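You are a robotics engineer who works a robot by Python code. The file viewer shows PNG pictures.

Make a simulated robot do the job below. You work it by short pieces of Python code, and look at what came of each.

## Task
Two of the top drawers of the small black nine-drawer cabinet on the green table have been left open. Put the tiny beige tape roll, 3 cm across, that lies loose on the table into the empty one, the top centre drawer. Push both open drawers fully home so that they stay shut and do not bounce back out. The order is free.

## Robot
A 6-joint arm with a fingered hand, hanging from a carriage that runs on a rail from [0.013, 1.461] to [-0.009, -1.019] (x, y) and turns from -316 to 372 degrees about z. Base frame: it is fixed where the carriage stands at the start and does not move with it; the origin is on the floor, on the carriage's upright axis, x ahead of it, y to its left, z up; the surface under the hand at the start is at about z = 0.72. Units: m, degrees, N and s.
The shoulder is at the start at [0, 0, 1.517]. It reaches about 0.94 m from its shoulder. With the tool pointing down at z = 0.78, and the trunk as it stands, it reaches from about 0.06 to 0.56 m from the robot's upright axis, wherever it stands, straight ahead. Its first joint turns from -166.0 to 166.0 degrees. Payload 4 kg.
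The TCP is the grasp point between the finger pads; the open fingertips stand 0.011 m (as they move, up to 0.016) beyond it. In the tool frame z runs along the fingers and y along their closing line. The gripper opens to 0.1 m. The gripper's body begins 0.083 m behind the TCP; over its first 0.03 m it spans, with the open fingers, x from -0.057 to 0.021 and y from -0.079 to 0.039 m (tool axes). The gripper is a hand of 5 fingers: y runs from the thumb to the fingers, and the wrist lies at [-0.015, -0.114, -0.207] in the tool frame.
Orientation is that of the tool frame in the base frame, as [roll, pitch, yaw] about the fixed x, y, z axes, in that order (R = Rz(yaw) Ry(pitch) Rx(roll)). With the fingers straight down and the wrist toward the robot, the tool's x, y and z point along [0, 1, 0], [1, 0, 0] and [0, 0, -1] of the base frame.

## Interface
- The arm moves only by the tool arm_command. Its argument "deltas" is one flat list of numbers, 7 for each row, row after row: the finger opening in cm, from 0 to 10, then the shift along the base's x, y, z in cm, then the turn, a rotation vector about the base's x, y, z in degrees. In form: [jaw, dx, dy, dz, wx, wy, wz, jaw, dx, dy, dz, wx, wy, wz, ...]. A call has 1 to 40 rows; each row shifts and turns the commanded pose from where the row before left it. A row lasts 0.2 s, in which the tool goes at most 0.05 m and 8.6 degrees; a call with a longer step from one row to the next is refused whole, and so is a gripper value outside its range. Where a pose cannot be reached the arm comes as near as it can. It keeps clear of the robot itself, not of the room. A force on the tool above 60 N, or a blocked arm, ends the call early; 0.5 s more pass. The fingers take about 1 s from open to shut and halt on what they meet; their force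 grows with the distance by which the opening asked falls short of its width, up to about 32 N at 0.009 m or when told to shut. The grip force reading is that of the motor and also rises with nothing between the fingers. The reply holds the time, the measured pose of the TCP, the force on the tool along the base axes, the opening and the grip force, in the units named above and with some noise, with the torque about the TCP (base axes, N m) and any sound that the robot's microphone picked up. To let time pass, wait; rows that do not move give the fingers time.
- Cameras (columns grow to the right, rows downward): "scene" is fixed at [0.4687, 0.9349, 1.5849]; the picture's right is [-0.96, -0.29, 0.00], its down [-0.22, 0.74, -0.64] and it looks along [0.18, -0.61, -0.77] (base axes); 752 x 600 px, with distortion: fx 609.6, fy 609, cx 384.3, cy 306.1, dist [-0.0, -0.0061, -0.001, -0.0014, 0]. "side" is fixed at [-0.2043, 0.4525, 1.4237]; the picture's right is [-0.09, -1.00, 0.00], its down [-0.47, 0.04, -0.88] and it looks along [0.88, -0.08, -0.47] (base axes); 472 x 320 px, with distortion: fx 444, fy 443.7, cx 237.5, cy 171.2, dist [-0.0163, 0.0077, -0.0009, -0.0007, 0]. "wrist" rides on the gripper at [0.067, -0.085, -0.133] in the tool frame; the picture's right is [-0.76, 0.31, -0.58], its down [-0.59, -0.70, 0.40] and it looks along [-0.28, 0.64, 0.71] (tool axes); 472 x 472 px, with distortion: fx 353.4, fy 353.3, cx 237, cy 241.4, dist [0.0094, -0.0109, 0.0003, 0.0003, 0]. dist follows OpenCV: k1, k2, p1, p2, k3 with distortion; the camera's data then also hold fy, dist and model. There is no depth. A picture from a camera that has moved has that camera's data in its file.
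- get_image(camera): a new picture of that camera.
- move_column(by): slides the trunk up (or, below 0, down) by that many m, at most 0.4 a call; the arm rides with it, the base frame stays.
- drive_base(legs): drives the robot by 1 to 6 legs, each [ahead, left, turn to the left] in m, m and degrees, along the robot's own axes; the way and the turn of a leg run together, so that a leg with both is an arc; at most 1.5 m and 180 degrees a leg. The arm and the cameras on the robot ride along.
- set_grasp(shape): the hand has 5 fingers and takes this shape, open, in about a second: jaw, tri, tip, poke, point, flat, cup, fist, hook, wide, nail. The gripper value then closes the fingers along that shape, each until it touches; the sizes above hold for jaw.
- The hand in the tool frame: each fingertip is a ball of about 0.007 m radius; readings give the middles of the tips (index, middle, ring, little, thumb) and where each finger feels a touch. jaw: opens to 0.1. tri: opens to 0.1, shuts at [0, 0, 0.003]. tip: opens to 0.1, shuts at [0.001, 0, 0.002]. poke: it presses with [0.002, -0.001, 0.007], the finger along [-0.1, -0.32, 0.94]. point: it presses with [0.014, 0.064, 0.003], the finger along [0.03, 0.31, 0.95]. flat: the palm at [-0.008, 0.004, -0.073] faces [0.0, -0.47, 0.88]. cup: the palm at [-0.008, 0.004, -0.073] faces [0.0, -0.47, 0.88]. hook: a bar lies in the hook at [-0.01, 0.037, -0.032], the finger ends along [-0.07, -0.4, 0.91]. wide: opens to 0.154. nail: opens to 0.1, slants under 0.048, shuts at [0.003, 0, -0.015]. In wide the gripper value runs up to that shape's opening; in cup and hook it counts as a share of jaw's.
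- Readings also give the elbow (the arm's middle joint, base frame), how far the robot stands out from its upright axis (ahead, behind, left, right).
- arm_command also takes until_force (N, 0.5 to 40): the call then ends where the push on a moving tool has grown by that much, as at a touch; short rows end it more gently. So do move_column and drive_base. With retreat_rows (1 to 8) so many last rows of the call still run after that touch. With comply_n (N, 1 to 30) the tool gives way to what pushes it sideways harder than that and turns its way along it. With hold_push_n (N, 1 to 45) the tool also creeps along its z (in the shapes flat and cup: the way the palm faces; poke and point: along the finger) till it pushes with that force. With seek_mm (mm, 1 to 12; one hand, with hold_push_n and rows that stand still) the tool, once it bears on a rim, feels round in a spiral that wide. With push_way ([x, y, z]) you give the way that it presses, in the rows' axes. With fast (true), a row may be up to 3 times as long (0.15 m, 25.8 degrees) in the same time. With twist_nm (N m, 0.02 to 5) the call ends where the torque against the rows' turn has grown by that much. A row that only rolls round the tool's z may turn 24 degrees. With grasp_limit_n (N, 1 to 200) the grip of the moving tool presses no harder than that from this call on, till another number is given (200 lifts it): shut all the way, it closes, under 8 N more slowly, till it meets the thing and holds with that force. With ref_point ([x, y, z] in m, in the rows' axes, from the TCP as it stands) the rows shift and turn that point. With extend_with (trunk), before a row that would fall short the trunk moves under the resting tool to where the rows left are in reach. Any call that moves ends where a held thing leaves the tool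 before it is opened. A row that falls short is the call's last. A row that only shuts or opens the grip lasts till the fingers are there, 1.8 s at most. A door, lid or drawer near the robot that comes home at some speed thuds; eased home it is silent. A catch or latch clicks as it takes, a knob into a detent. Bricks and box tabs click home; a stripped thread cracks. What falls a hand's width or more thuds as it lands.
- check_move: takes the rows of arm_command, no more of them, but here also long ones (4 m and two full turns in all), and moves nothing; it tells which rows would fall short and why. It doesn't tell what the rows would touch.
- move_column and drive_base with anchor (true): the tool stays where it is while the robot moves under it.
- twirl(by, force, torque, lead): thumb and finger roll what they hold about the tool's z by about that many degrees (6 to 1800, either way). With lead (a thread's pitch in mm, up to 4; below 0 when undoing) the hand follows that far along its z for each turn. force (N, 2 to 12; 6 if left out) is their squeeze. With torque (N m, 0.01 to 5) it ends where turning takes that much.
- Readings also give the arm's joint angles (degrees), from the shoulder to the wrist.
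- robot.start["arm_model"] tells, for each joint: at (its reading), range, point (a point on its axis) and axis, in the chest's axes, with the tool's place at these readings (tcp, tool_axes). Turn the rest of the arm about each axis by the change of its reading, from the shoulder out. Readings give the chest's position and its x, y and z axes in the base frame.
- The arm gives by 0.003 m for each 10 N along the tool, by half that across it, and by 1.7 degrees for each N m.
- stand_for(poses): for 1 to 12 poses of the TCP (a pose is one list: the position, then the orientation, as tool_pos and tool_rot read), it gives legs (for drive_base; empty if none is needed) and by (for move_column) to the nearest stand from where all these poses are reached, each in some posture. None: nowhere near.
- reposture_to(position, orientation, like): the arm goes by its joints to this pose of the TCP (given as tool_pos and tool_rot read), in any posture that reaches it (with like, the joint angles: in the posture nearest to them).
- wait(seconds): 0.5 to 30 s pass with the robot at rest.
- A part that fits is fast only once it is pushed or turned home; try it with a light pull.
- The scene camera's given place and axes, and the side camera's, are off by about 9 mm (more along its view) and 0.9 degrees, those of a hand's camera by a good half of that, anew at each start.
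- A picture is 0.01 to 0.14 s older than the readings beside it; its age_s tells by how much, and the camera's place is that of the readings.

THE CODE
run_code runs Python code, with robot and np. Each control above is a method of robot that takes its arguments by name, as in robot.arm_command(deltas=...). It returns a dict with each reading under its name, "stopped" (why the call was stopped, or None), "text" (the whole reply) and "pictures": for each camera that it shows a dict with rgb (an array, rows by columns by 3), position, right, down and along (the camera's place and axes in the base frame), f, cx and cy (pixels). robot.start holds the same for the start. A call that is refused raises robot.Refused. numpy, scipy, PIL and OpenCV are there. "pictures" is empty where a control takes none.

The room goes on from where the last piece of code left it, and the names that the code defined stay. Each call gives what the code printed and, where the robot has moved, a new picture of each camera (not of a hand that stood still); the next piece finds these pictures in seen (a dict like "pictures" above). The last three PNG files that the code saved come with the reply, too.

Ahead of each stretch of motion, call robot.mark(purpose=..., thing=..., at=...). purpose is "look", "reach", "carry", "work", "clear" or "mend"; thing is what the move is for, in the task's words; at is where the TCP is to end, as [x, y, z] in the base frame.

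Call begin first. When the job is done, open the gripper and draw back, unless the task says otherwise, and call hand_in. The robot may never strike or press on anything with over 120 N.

Request:
begin()

```text
The code runs in /workdir/runs/start0.
t: 0.0
tool_pos: [0.47, 0.2737, 1.0528]
tool_rot: [180.0, -0.1, 90.0]
contact_force: [-0.2, 0.1, -0.5]
wrist_torque: [0.0, -0.01, 0.01]
finger_gap: 0.1001
grasp_force: 0.0
shape: jaw
fingertips: [[0.0066, 0.055, -0.0001], [-0.0106, 0.0568, 0.0036], [-0.0276, 0.0573, -0.0008], [-0.0432, 0.0536, -0.0214], [-0.0003, -0.0585, 0.0035]]
joint angles: [-46.1, 23.1, 0.0, 90.7, 82.2, -64.0, -41.6]
elbow: [0.1251, 0.1295, 1.1891]
trunk travel left (down, up): [-0.469, 0.131]
robot x, y, heading: [-0.0002, -0.0008, -0.2]
stands out: [0.541, 0.1, 0.368, 0.1]
chest position: [-0.0009, -0.0, 1.5169]
chest axes: [[1.0, 0.0, 0.0], [0.0, 1.0, 0.0], [0.0, 0.0, 1.0]]
at 0 s; pictures: scene, wrist, side
```

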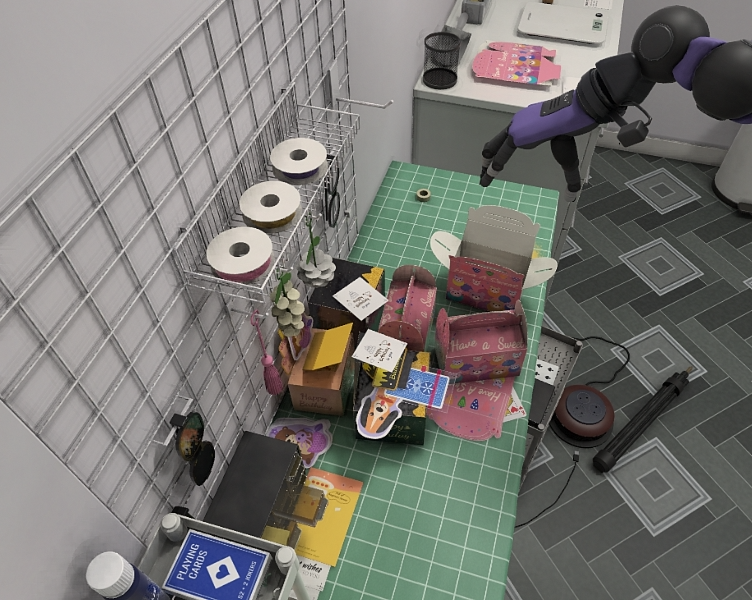

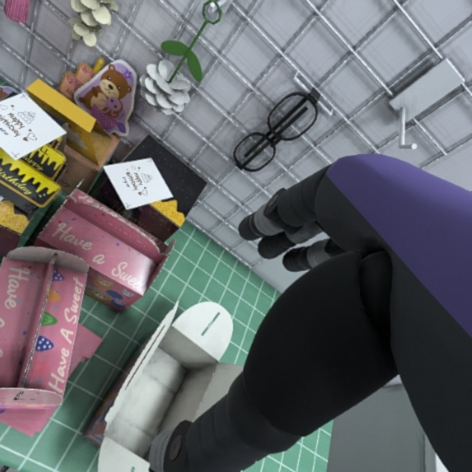

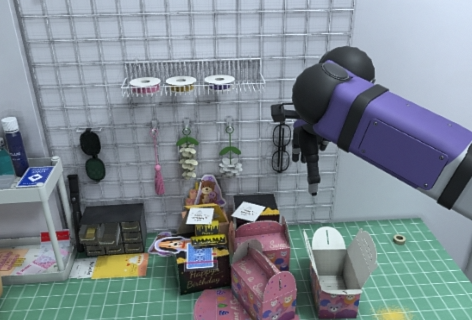

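```python
from PIL import Image
import cv2
print(robot.start.keys())
print(robot.start['arm_model'])
P=robot.start['pictures']
for k,v in P.items():
    print(k,{a:b for a,b in v.items() if a!='rgb'})
def crop(p,box,s,name):
    im=Image.fromarray(p['rgb'] if isinstance(p,dict) else p).crop(box)
    im=im.resize((im.width*s,im.height*s),Image.BICUBIC); im.save(name)
crop(P['scene'],(190,410,390,600),5,'a.png')
crop(P['side'],(50,180,190,300),7,'b.png')
crop(P['scene'],(370,140,570,300),5,'c.png')
```

```text
dict_keys(['stopped', 'text', 't', 'tool_pos', 'tool_rot', 'contact_force', 'wrist_torque', 'finger_gap', 'grasp_force', 'shape', 'fingertips', 'joint angles', 'elbow', 'trunk travel left (down, up)', 'robot x, y, heading', 'stands out', 'chest position', 'chest axes', 'pictures', 'arm_model'])
{'at': [-46.12, 23.11, 0.0, 90.68, 82.17, -64.03, -41.6], 'range': [[-164.0, 164.0], [-66.0, 124.0], [0.0, 0.0], [2.0, 147.0], [-84.0, 84.0], [-115.0, 115.0], [-172.0, 172.0]], 'point': [[0.0, 0.0, 0.1028], [0.0, 0.0, 0.0], [0.0303, 0.0315, -0.1024], [0.1249, 0.1299, -0.3267], [0.2937, 0.3055, -0.2602], [0.3563, 0.2588, -0.256], [0.3984, 0.2588, -0.3119]], 'axis': [[0.0, 0.0, -1.0], [0.7208, -0.6931, 0.0], [0.0, 0.0, 0.0], [0.7208, -0.6931, 0.0], [0.2796, 0.2907, -0.915], [-0.5302, -0.7478, -0.3996], [0.6019, 0.0, -0.7986]], 'slides': [False, False, False, False, False, False, False], 'tcp': [0.4705, 0.2739, -0.4629], 'tool_axes': [[0.0, 1.0, 0.0], [1.0, 0.0, 0.0], [0.0, 0.0, -1.0]]}
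scene {'position': array([0.4687, 0.9349, 1.5849]), 'right': array([-0.9579, -0.2873,  0.    ]), 'down': array([-0.2219,  0.74  , -0.635 ]), 'along': array([ 0.1824, -0.6082, -0.7725]), 'f': 609.6, 'cx': 384.3, 'cy': 306.1, 'fy': 609.0, 'dist': array([-0.    , -0.0061, -0.001 , -0.0014,  0.    ]), 'model': 'radial', 'age_s': 0.087}
wrist {'position': array([0.3864, 0.3404, 1.1863]), 'right': array([ 0.3074, -0.757 ,  0.5766]), 'down': array([-0.7033, -0.5889, -0.3982]), 'along': array([ 0.641 , -0.2831, -0.7135]), 'f': 353.4, 'cx': 237.0, 'cy': 241.4, 'fy': 353.3, 'dist': array([ 0.0094, -0.0109,  0.0003,  0.0003,  0.    ]), 'model': 'radial', 'age_s': 0.042}
side {'position': array([-0.2043,  0.4525,  1.4237]), 'right': array([-0.0942, -0.9956,  0.    ]), 'down': array([-0.4656,  0.0441, -0.8839]), 'along': array([ 0.88  , -0.0833, -0.4677]), 'f': 444.0, 'cx': 237.5, 'cy': 171.2, 'fy': 443.7, 'dist': array([-0.0163,  0.0077, -0.0009, -0.0007,  0.    ]), 'model': 'radial', 'age_s': 0.102}
at 0 s; pictures: a.png, b.png, c.png
```

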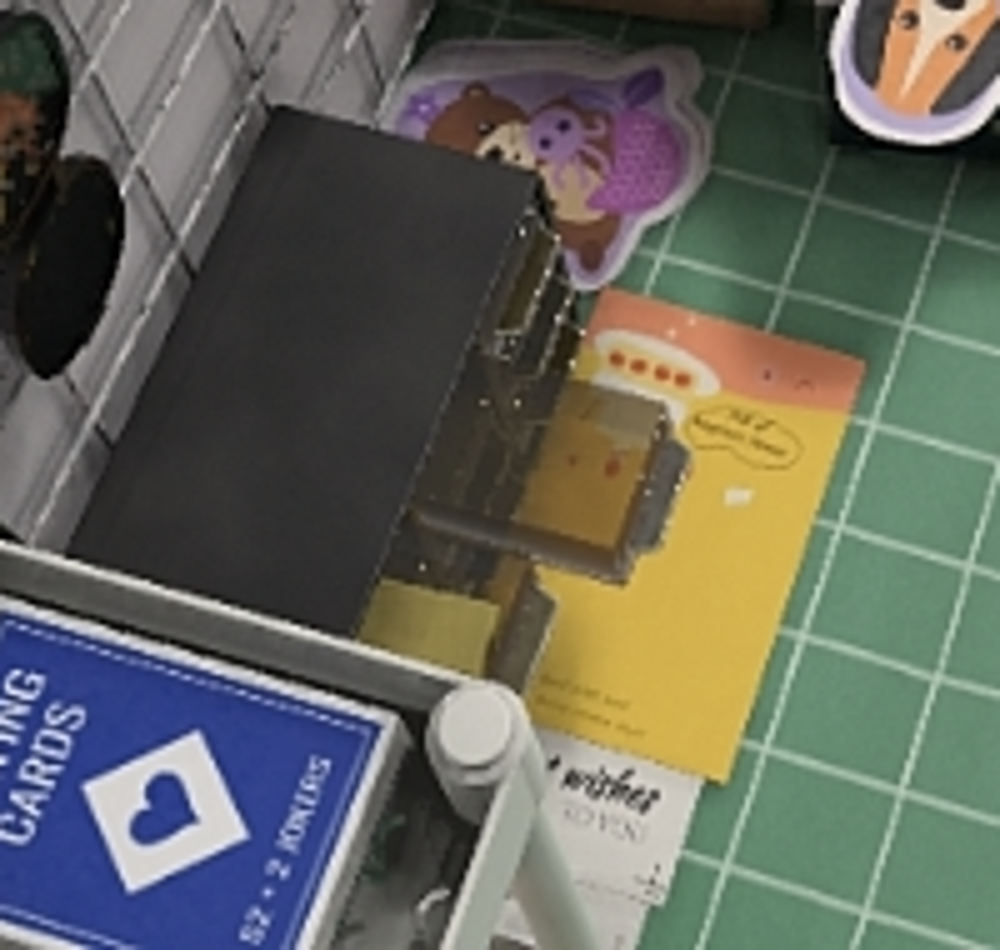

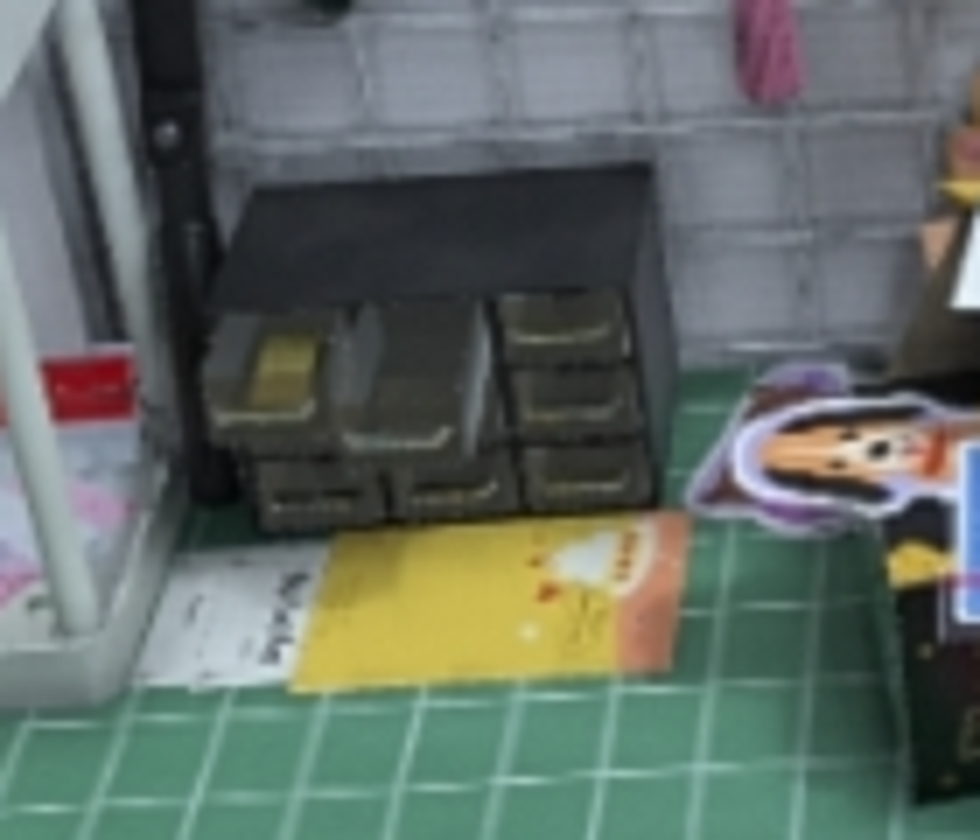

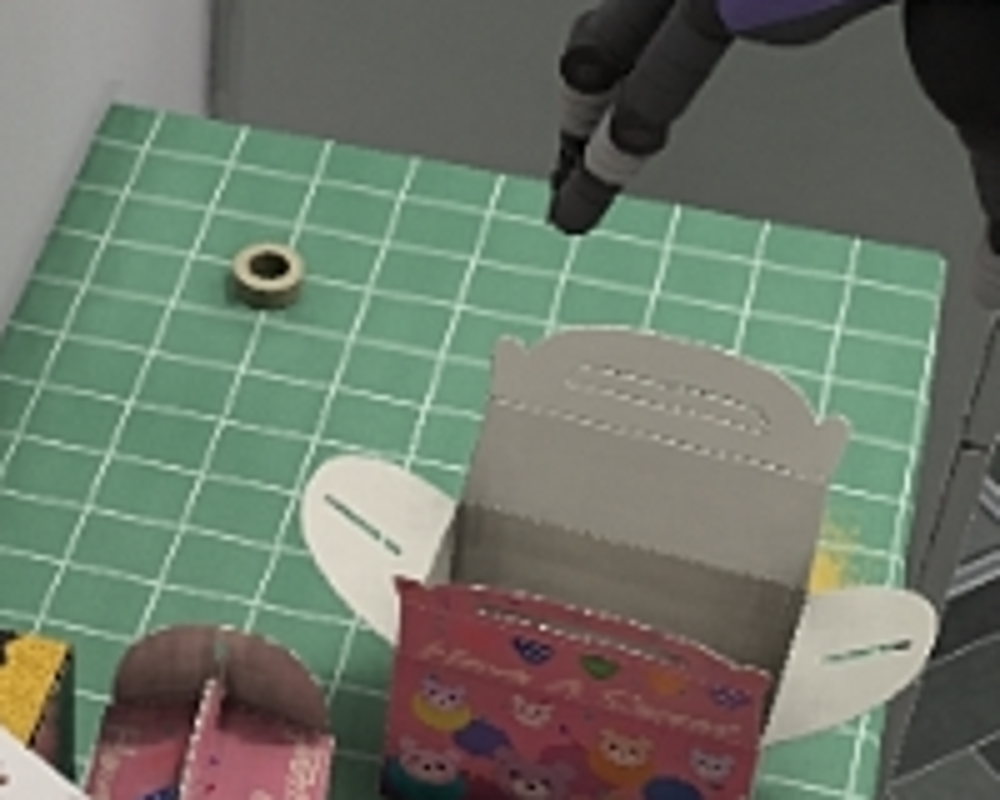

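```python
from scipy.spatial.transform import Rotation as Rot
from scipy.optimize import least_squares
def camR(p):
    M=np.array([p['right'],p['down'],p['along']],float)
    U,_,Vt=np.linalg.svd(M); return U@Vt
def K(p): return np.array([[p['f'],0,p['cx']],[0,p.get('fy',p['f']),p['cy']],[0,0,1.]])
def ray(p,uv):
    n=cv2.undistortPoints(np.array([[uv]],float),K(p),np.array(p['dist'],float))[0,0]
    d=camR(p).T@np.array([n[0],n[1],1]); return np.array(p['position'],float),d/np.linalg.norm(d)
def proj(p,X):
    X=np.atleast_2d(np.array(X,float)); Xc=(X-p['position'])@camR(p).T
    return cv2.projectPoints(Xc,np.zeros(3),np.zeros(3),K(p),np.array(p['dist'],float))[0][:,0]
def onz(p,uv,z):
    o,d=ray(p,uv); return o+d*(z-o[2])/d[2]
def tri(*obs):
    A=np.zeros((3,3));b=np.zeros(3);rs=[ray(p,uv) for p,uv in obs]
    for o,d in rs:
        M=np.eye(3)-np.outer(d,d);A+=M;b+=M@o
    X=np.linalg.solve(A,b)
    return X,[round(float(np.linalg.norm(np.cross(X-o,d))),4) for o,d in rs]
def avg(cam,n=6):
    ps=[]
    for i in range(n):
        r=robot.get_image(camera=cam); ps.append(r['pictures'][cam])
    p=dict(ps[-1]); p['rgb']=np.mean([q['rgb'].astype(float) for q in ps],0).round().astype(np.uint8); return p
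S0=avg('scene',8); D0=avg('side',8); W0=avg('wrist',3)
def gcrop(p,box,s,name,gamma=1.0,pts=None,step=10):
    from PIL import ImageDraw
    a=p['rgb'] if isinstance(p,dict) else p
    a=(255*(a/255.)**gamma).astype(np.uint8)
    im=Image.fromarray(a).crop(box); im=im.resize((im.width*s,im.height*s),Image.BICUBIC)
    d=ImageDraw.Draw(im)
    for x in range((box[0]//step+1)*step,box[2],step):
        X=(x-box[0]+.5)*s; d.line([X,0,X,8],fill=(255,0,0)); d.text((X+2,8),str(x),fill=(255,0,0))
    for y in range((box[1]//step+1)*step,box[3],step):
        Y=(y-box[1]+.5)*s; d.line([0,Y,8,Y],fill=(255,0,0)); d.text((10,Y-5),str(y),fill=(255,0,0))
    if pts is not None:
        for u,v in pts:
            X=(u-box[0]+.5)*s;Y=(v-box[1]+.5)*s; d.ellipse([X-2,Y-2,X+2,Y+2],outline=(0,255,255))
    im.save(name)
gcrop(S0,(195,420,345,570),7,'a.png',0.65)
gcrop(D0,(65,195,165,290),10,'b.png',0.65)
gcrop(D0,(300,195,472,320),6,'c.png')
```

```text
at 0 s; pictures: a.png, b.png, c.png
```

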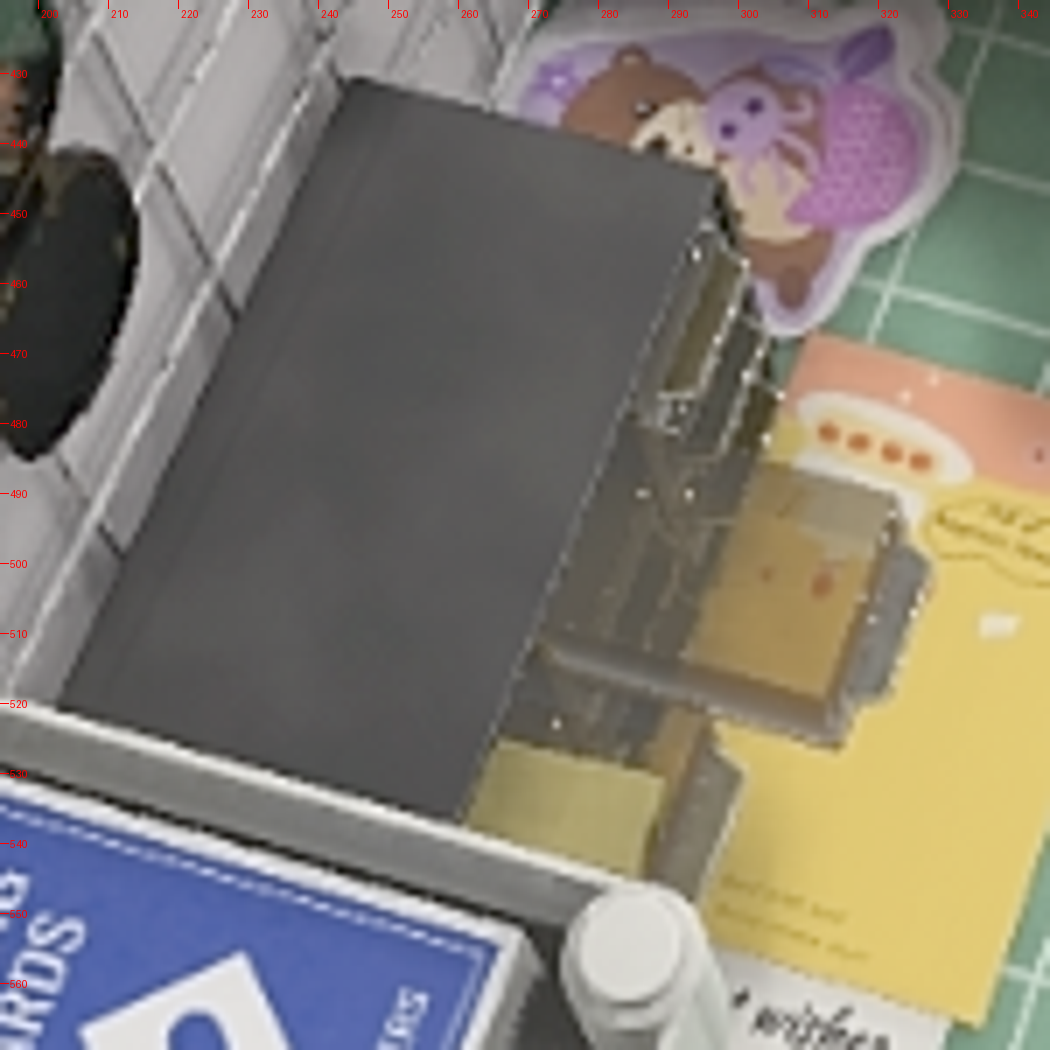

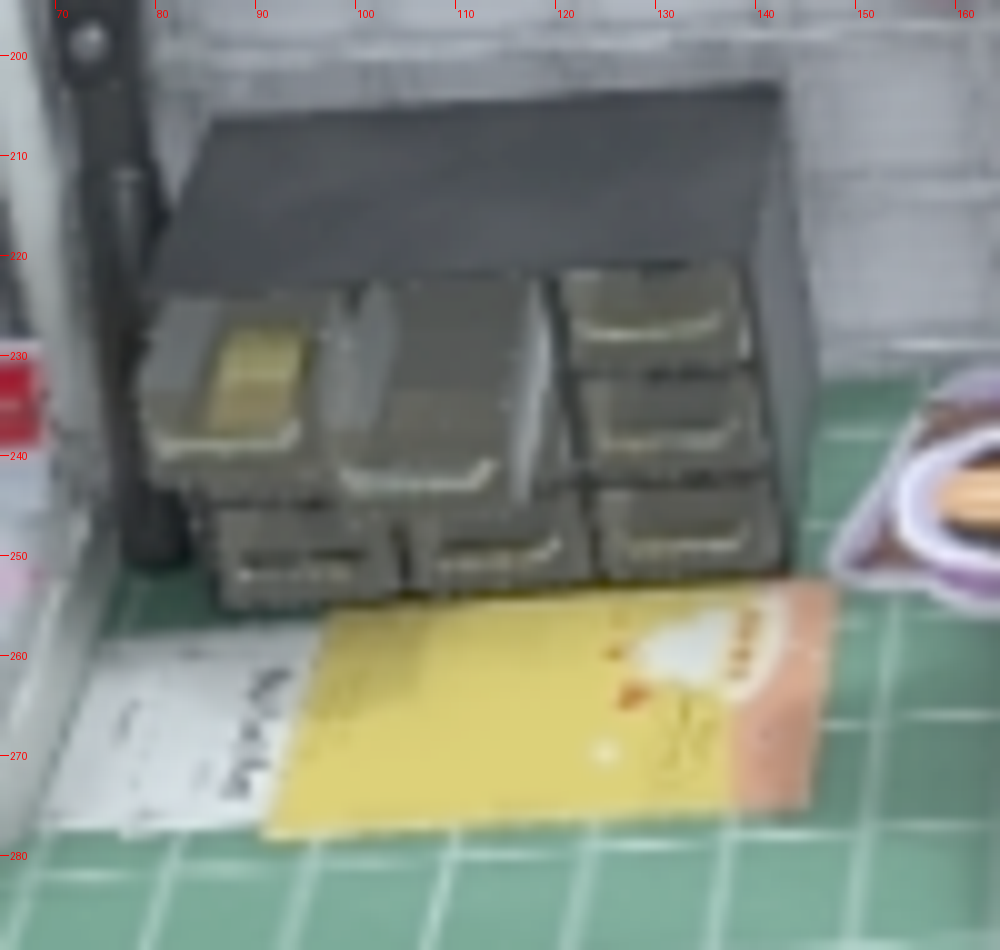

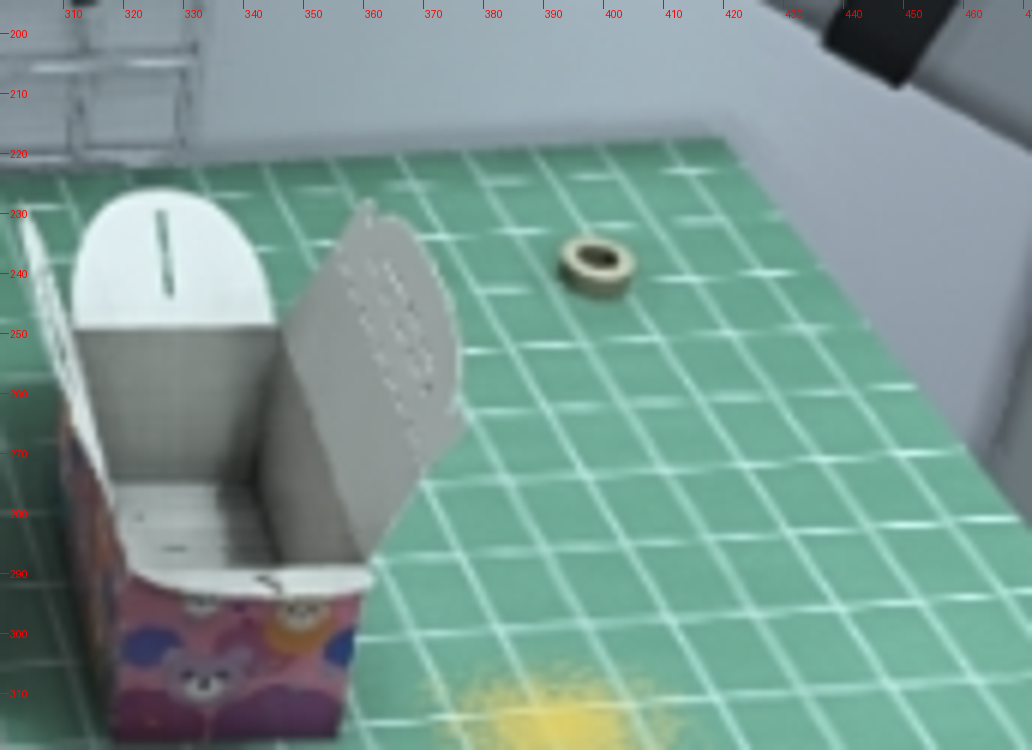

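```python
def ca(x,y,box,s): return (box[0]+x/s-.5, box[1]+y/s-.5)
bA=(195,420);bB=(65,195);bC=(300,195)
pairs={
'tape top':(ca(268,265,(370,140),5),ca(597,259,bC,6)),
'table corner':(ca(113,103,(370,140),5),ca(722,139,bC,6)),
'cab back right top':(ca(347,76,bA,7),ca(779,86,bB,10)),
'cab front right top':(ca(718,172,bA,7),ca(748,258,bB,10)),
'yellow card far':(ca(812,334,bA,7),ca(838,581,bB,10)),
'yellow card near left':(ca(978,1026,bA,7),ca(263,841,bB,10)),
'yellow card near right':(ca(865,360,(190,410),5),ca(808,808,bB,10)),
'heart':(ca(997,626,bA,7),ca(604,752,bB,10)),
'centre handle right':(ca(927,570,bA,7),ca(480,482,bB,10)),
'centre handle left':(ca(888,692,bA,7),ca(355,485,bB,10)),
}
for k,(a,b) in pairs.items():
    X,e=tri((S0,a),(D0,b)); print(k,X.round(4),e, onz(S0,a,.72).round(3), onz(D0,b,.72).round(3))
gcrop(S0,(0,380,400,600),3,'a.png',0.8,step=20)
gcrop(D0,(0,90,240,320),4,'b.png',0.8,step=20)
gcrop(W0,(0,0,472,472),2,'c.png',0.8,step=20)
```

```text
tape top [ 0.678  -0.0487  0.7417] [0.0013, 0.0013] [ 0.684 -0.076  0.72 ] [ 0.704 -0.063  0.72 ]
table corner [ 0.7764 -0.153   0.7295] [0.0001, 0.0001] [ 0.78  -0.165  0.72 ] [ 0.79  -0.161  0.72 ]
cab back right top [0.7708 0.6037 0.8247] [0.0016, 0.0016] [0.811 0.56  0.72 ] [0.944 0.629 0.72 ]
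cab front right top [0.6921 0.6031 0.8259] [0.001, 0.001] [0.723 0.558 0.72 ] [0.852 0.629 0.72 ]
yellow card far [0.6869 0.5909 0.732 ] [0.0017, 0.0017] [0.689 0.588 0.72 ] [0.704 0.592 0.72 ]
yellow card near left [0.6052 0.7143 0.7309] [0.0011, 0.0011] [0.606 0.713 0.72 ] [0.619 0.718 0.72 ]
yellow card near right [0.6054 0.5905 0.7309] [0.0007, 0.0007] [0.607 0.587 0.72 ] [0.619 0.592 0.72 ]
heart [0.6276 0.64   0.7323] [0.0011, 0.0011] [0.629 0.637 0.72 ] [0.643 0.643 0.72 ]
centre handle right [0.6298 0.6595 0.8098] [0.002, 0.002] [0.647 0.63  0.72 ] [0.754 0.688 0.72 ]
centre handle left [0.6273 0.6854 0.8135] [0.0009, 0.0009] [0.646 0.656 0.72 ] [0.756 0.72  0.72 ]
at 0 s; pictures: a.png, b.png, c.png
```

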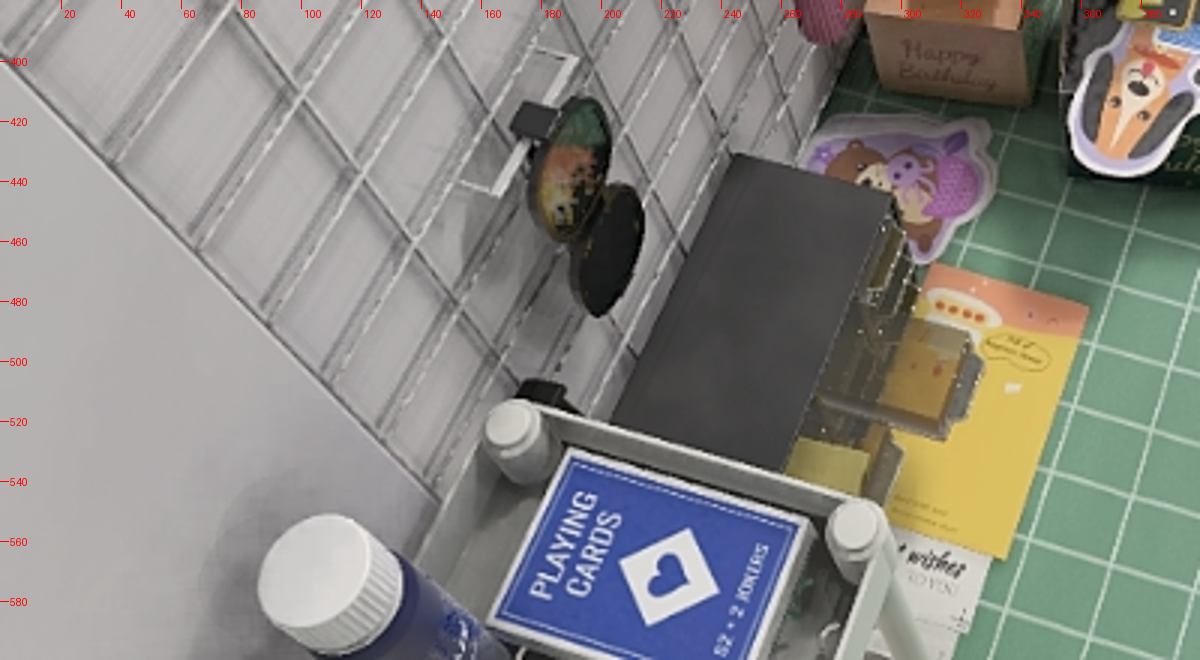

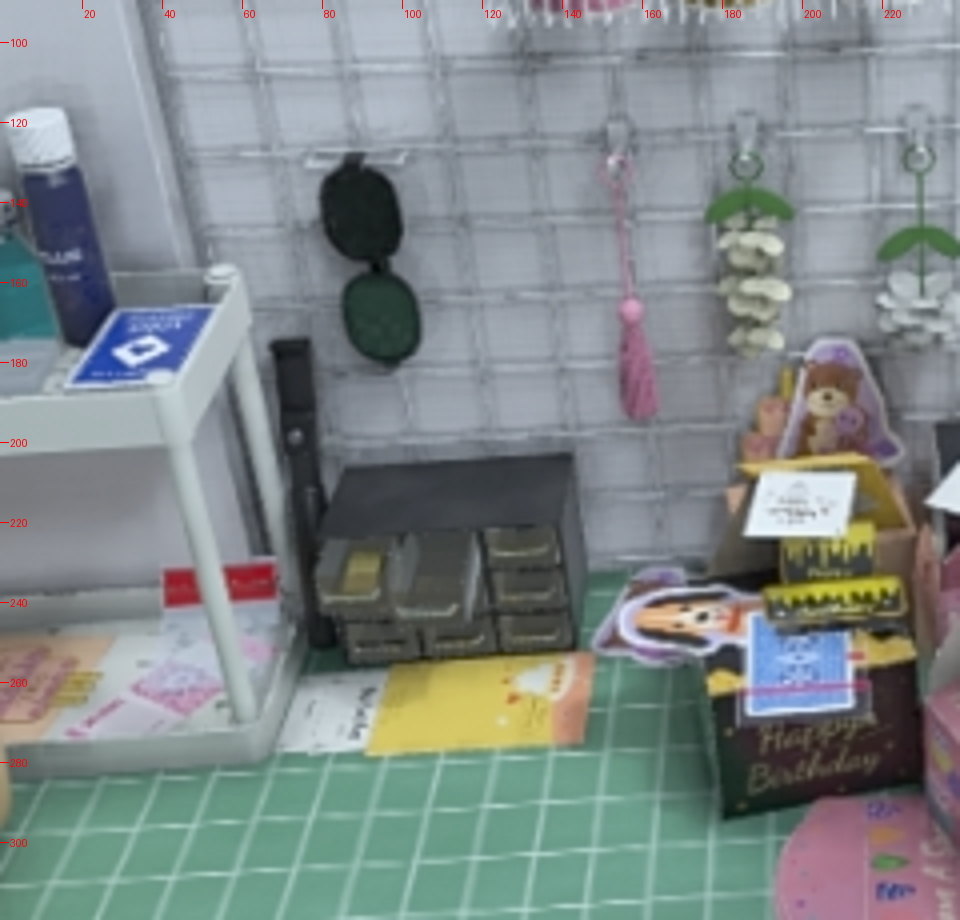

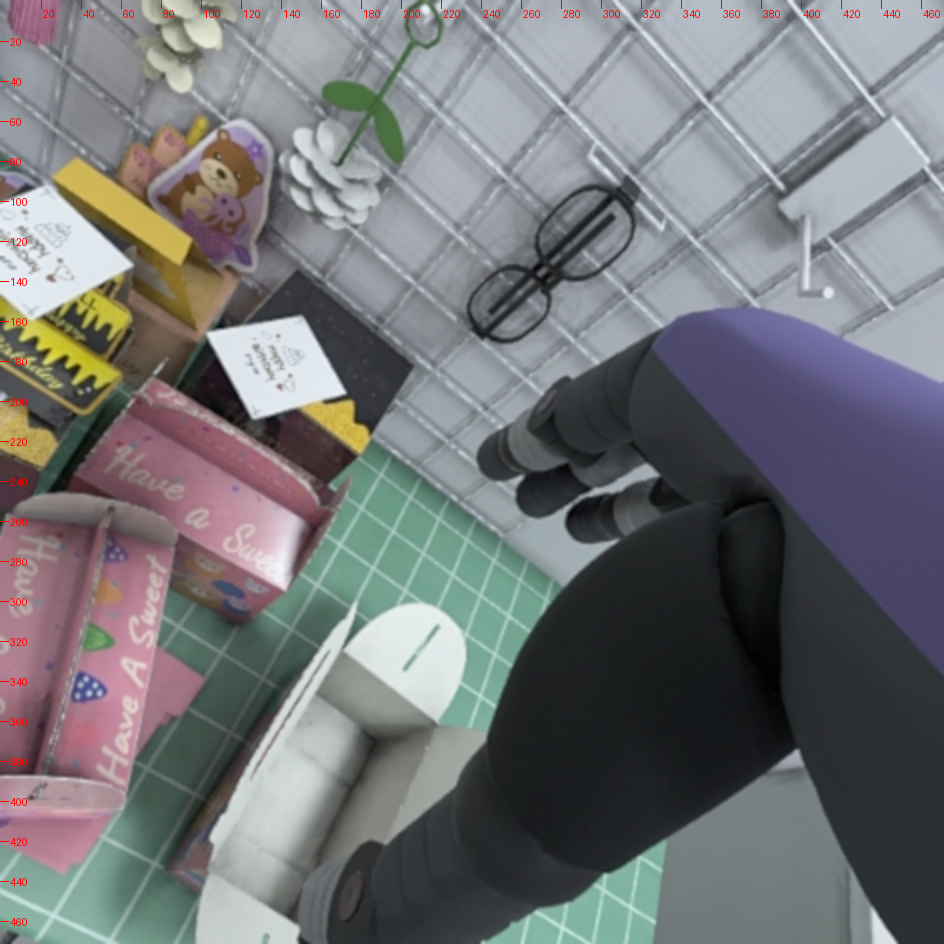

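```python
def TR(r): return np.array(r['tool_pos']),Rot.from_euler('xyz',r['tool_rot'],degrees=True).as_matrix()
def tips(r):
    t,R=TR(r); return t+np.array(r['fingertips'])@R.T
st=robot.start
T=tips(st); print(T)
gcrop(S0,(460,90,660,210),6,'a.png',0.7,proj(S0,T))
gcrop(D0,(260,90,360,210),8,'b.png',0.7,proj(D0,T))
gcrop(W0,(120,180,340,472),4,'c.png',0.7,proj(W0,T))
print(proj(W0,T))
```

```text
[[0.525      0.28029982 1.05291152]
 [0.5268     0.2631063  1.04918151]
 [0.5273     0.24609865 1.05355183]
 [0.5236     0.23046272 1.07412457]
 [0.4115     0.27340611 1.04929948]]
[[256.68297394 225.63290634]
 [275.11710504 243.71590856]
 [300.73128656 256.9255223 ]
 [344.90526615 264.35323852]
 [182.19993324 445.02010975]]
at 0 s; pictures: a.png, b.png, c.png
```

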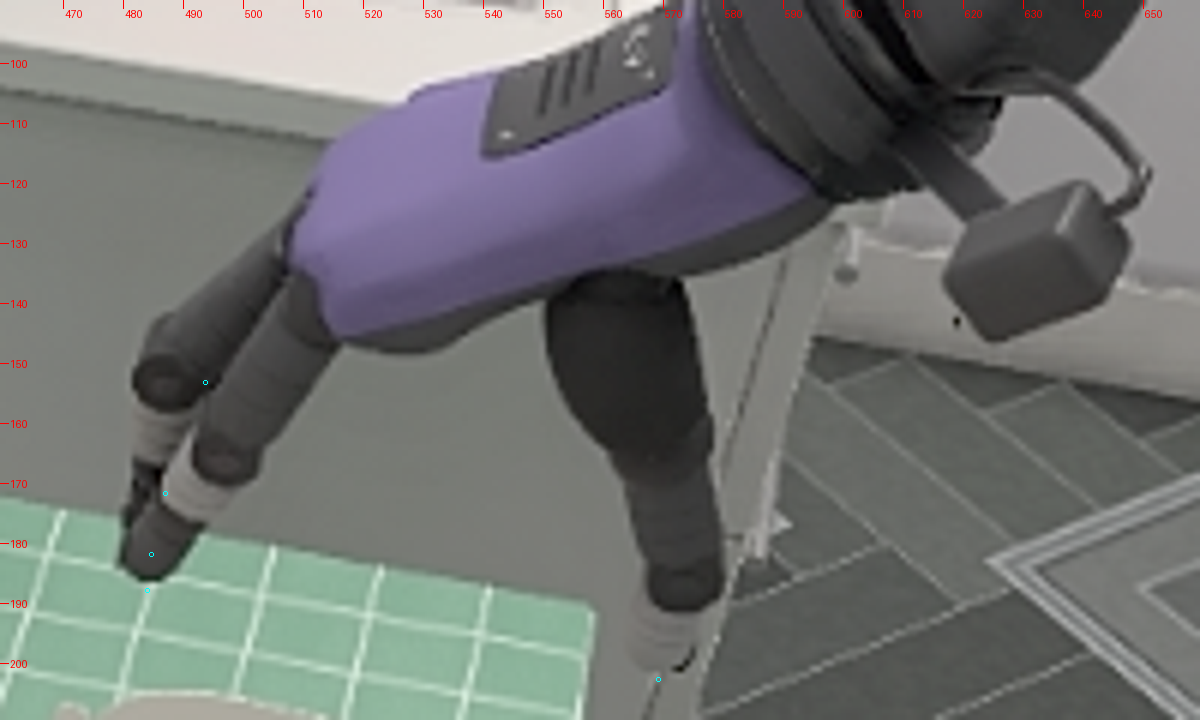

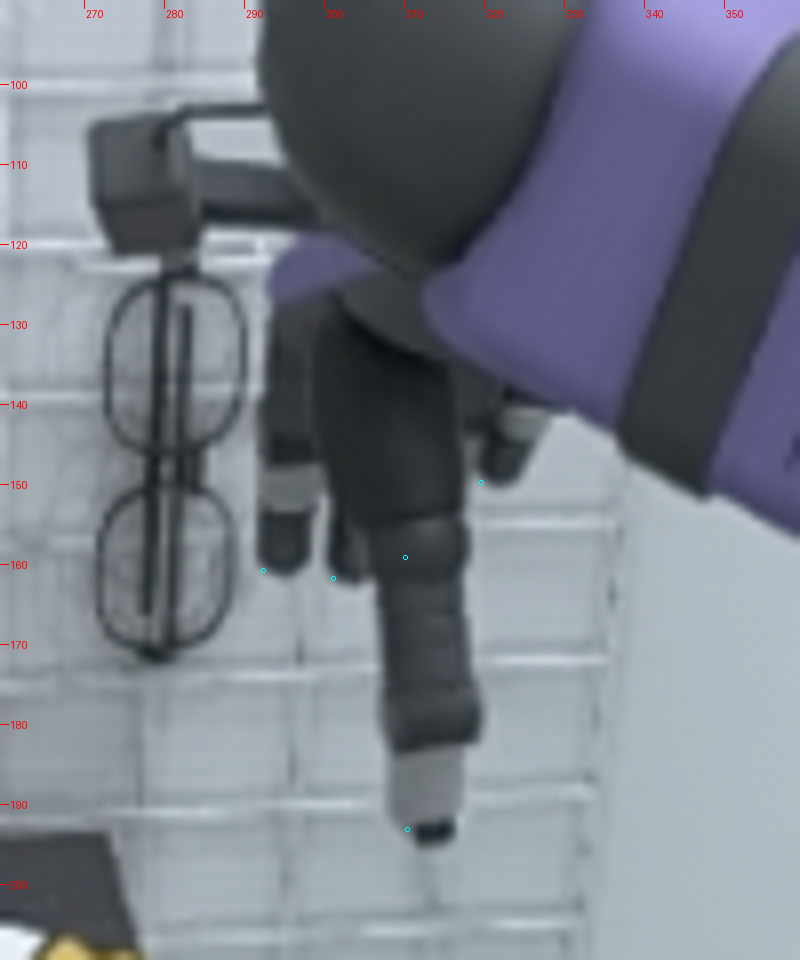

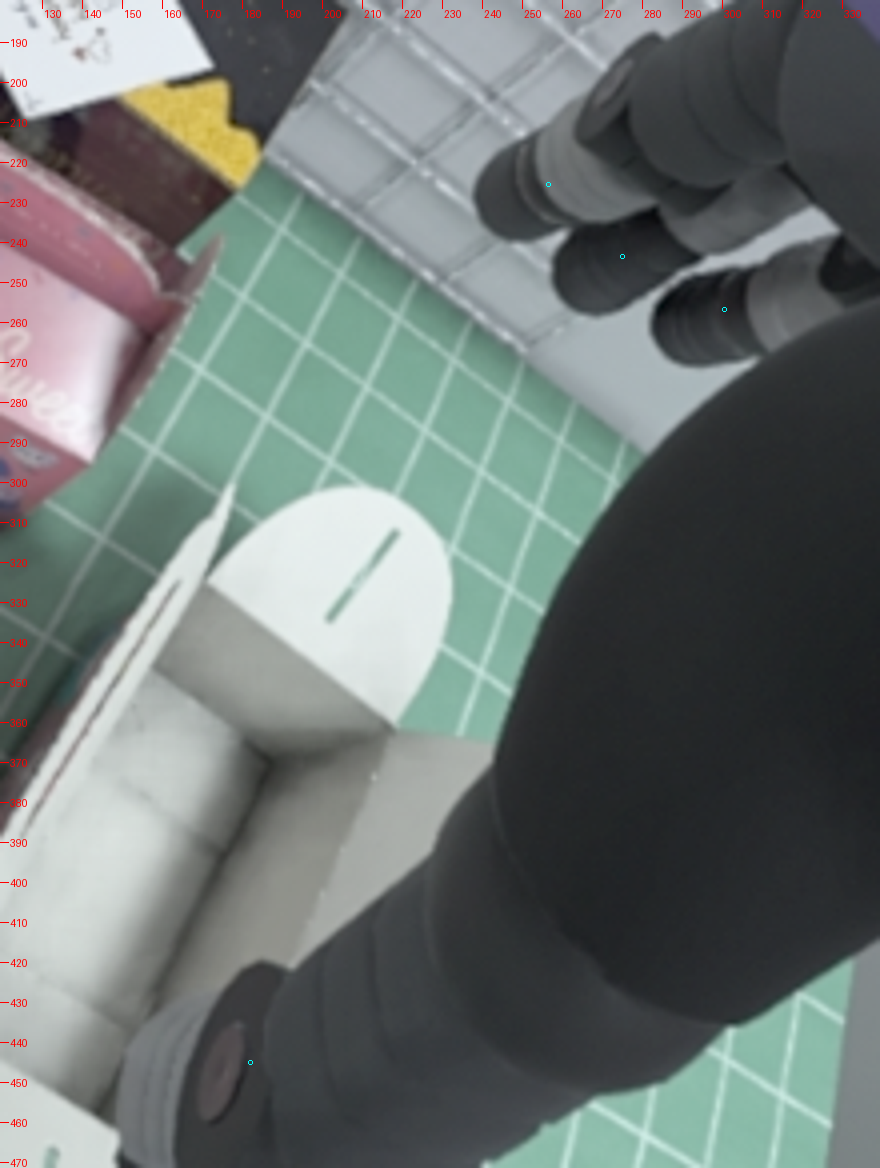

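```python
gcrop(S0,(280,60,600,330),4,'a.png',0.9,step=20)
gcrop(D0,(160,40,472,320),4,'b.png',0.9,step=20)
gcrop(S0,(260,220,560,460),4,'c.png',0.9,step=20)
```

```text
at 0 s; pictures: a.png, b.png, c.png
```

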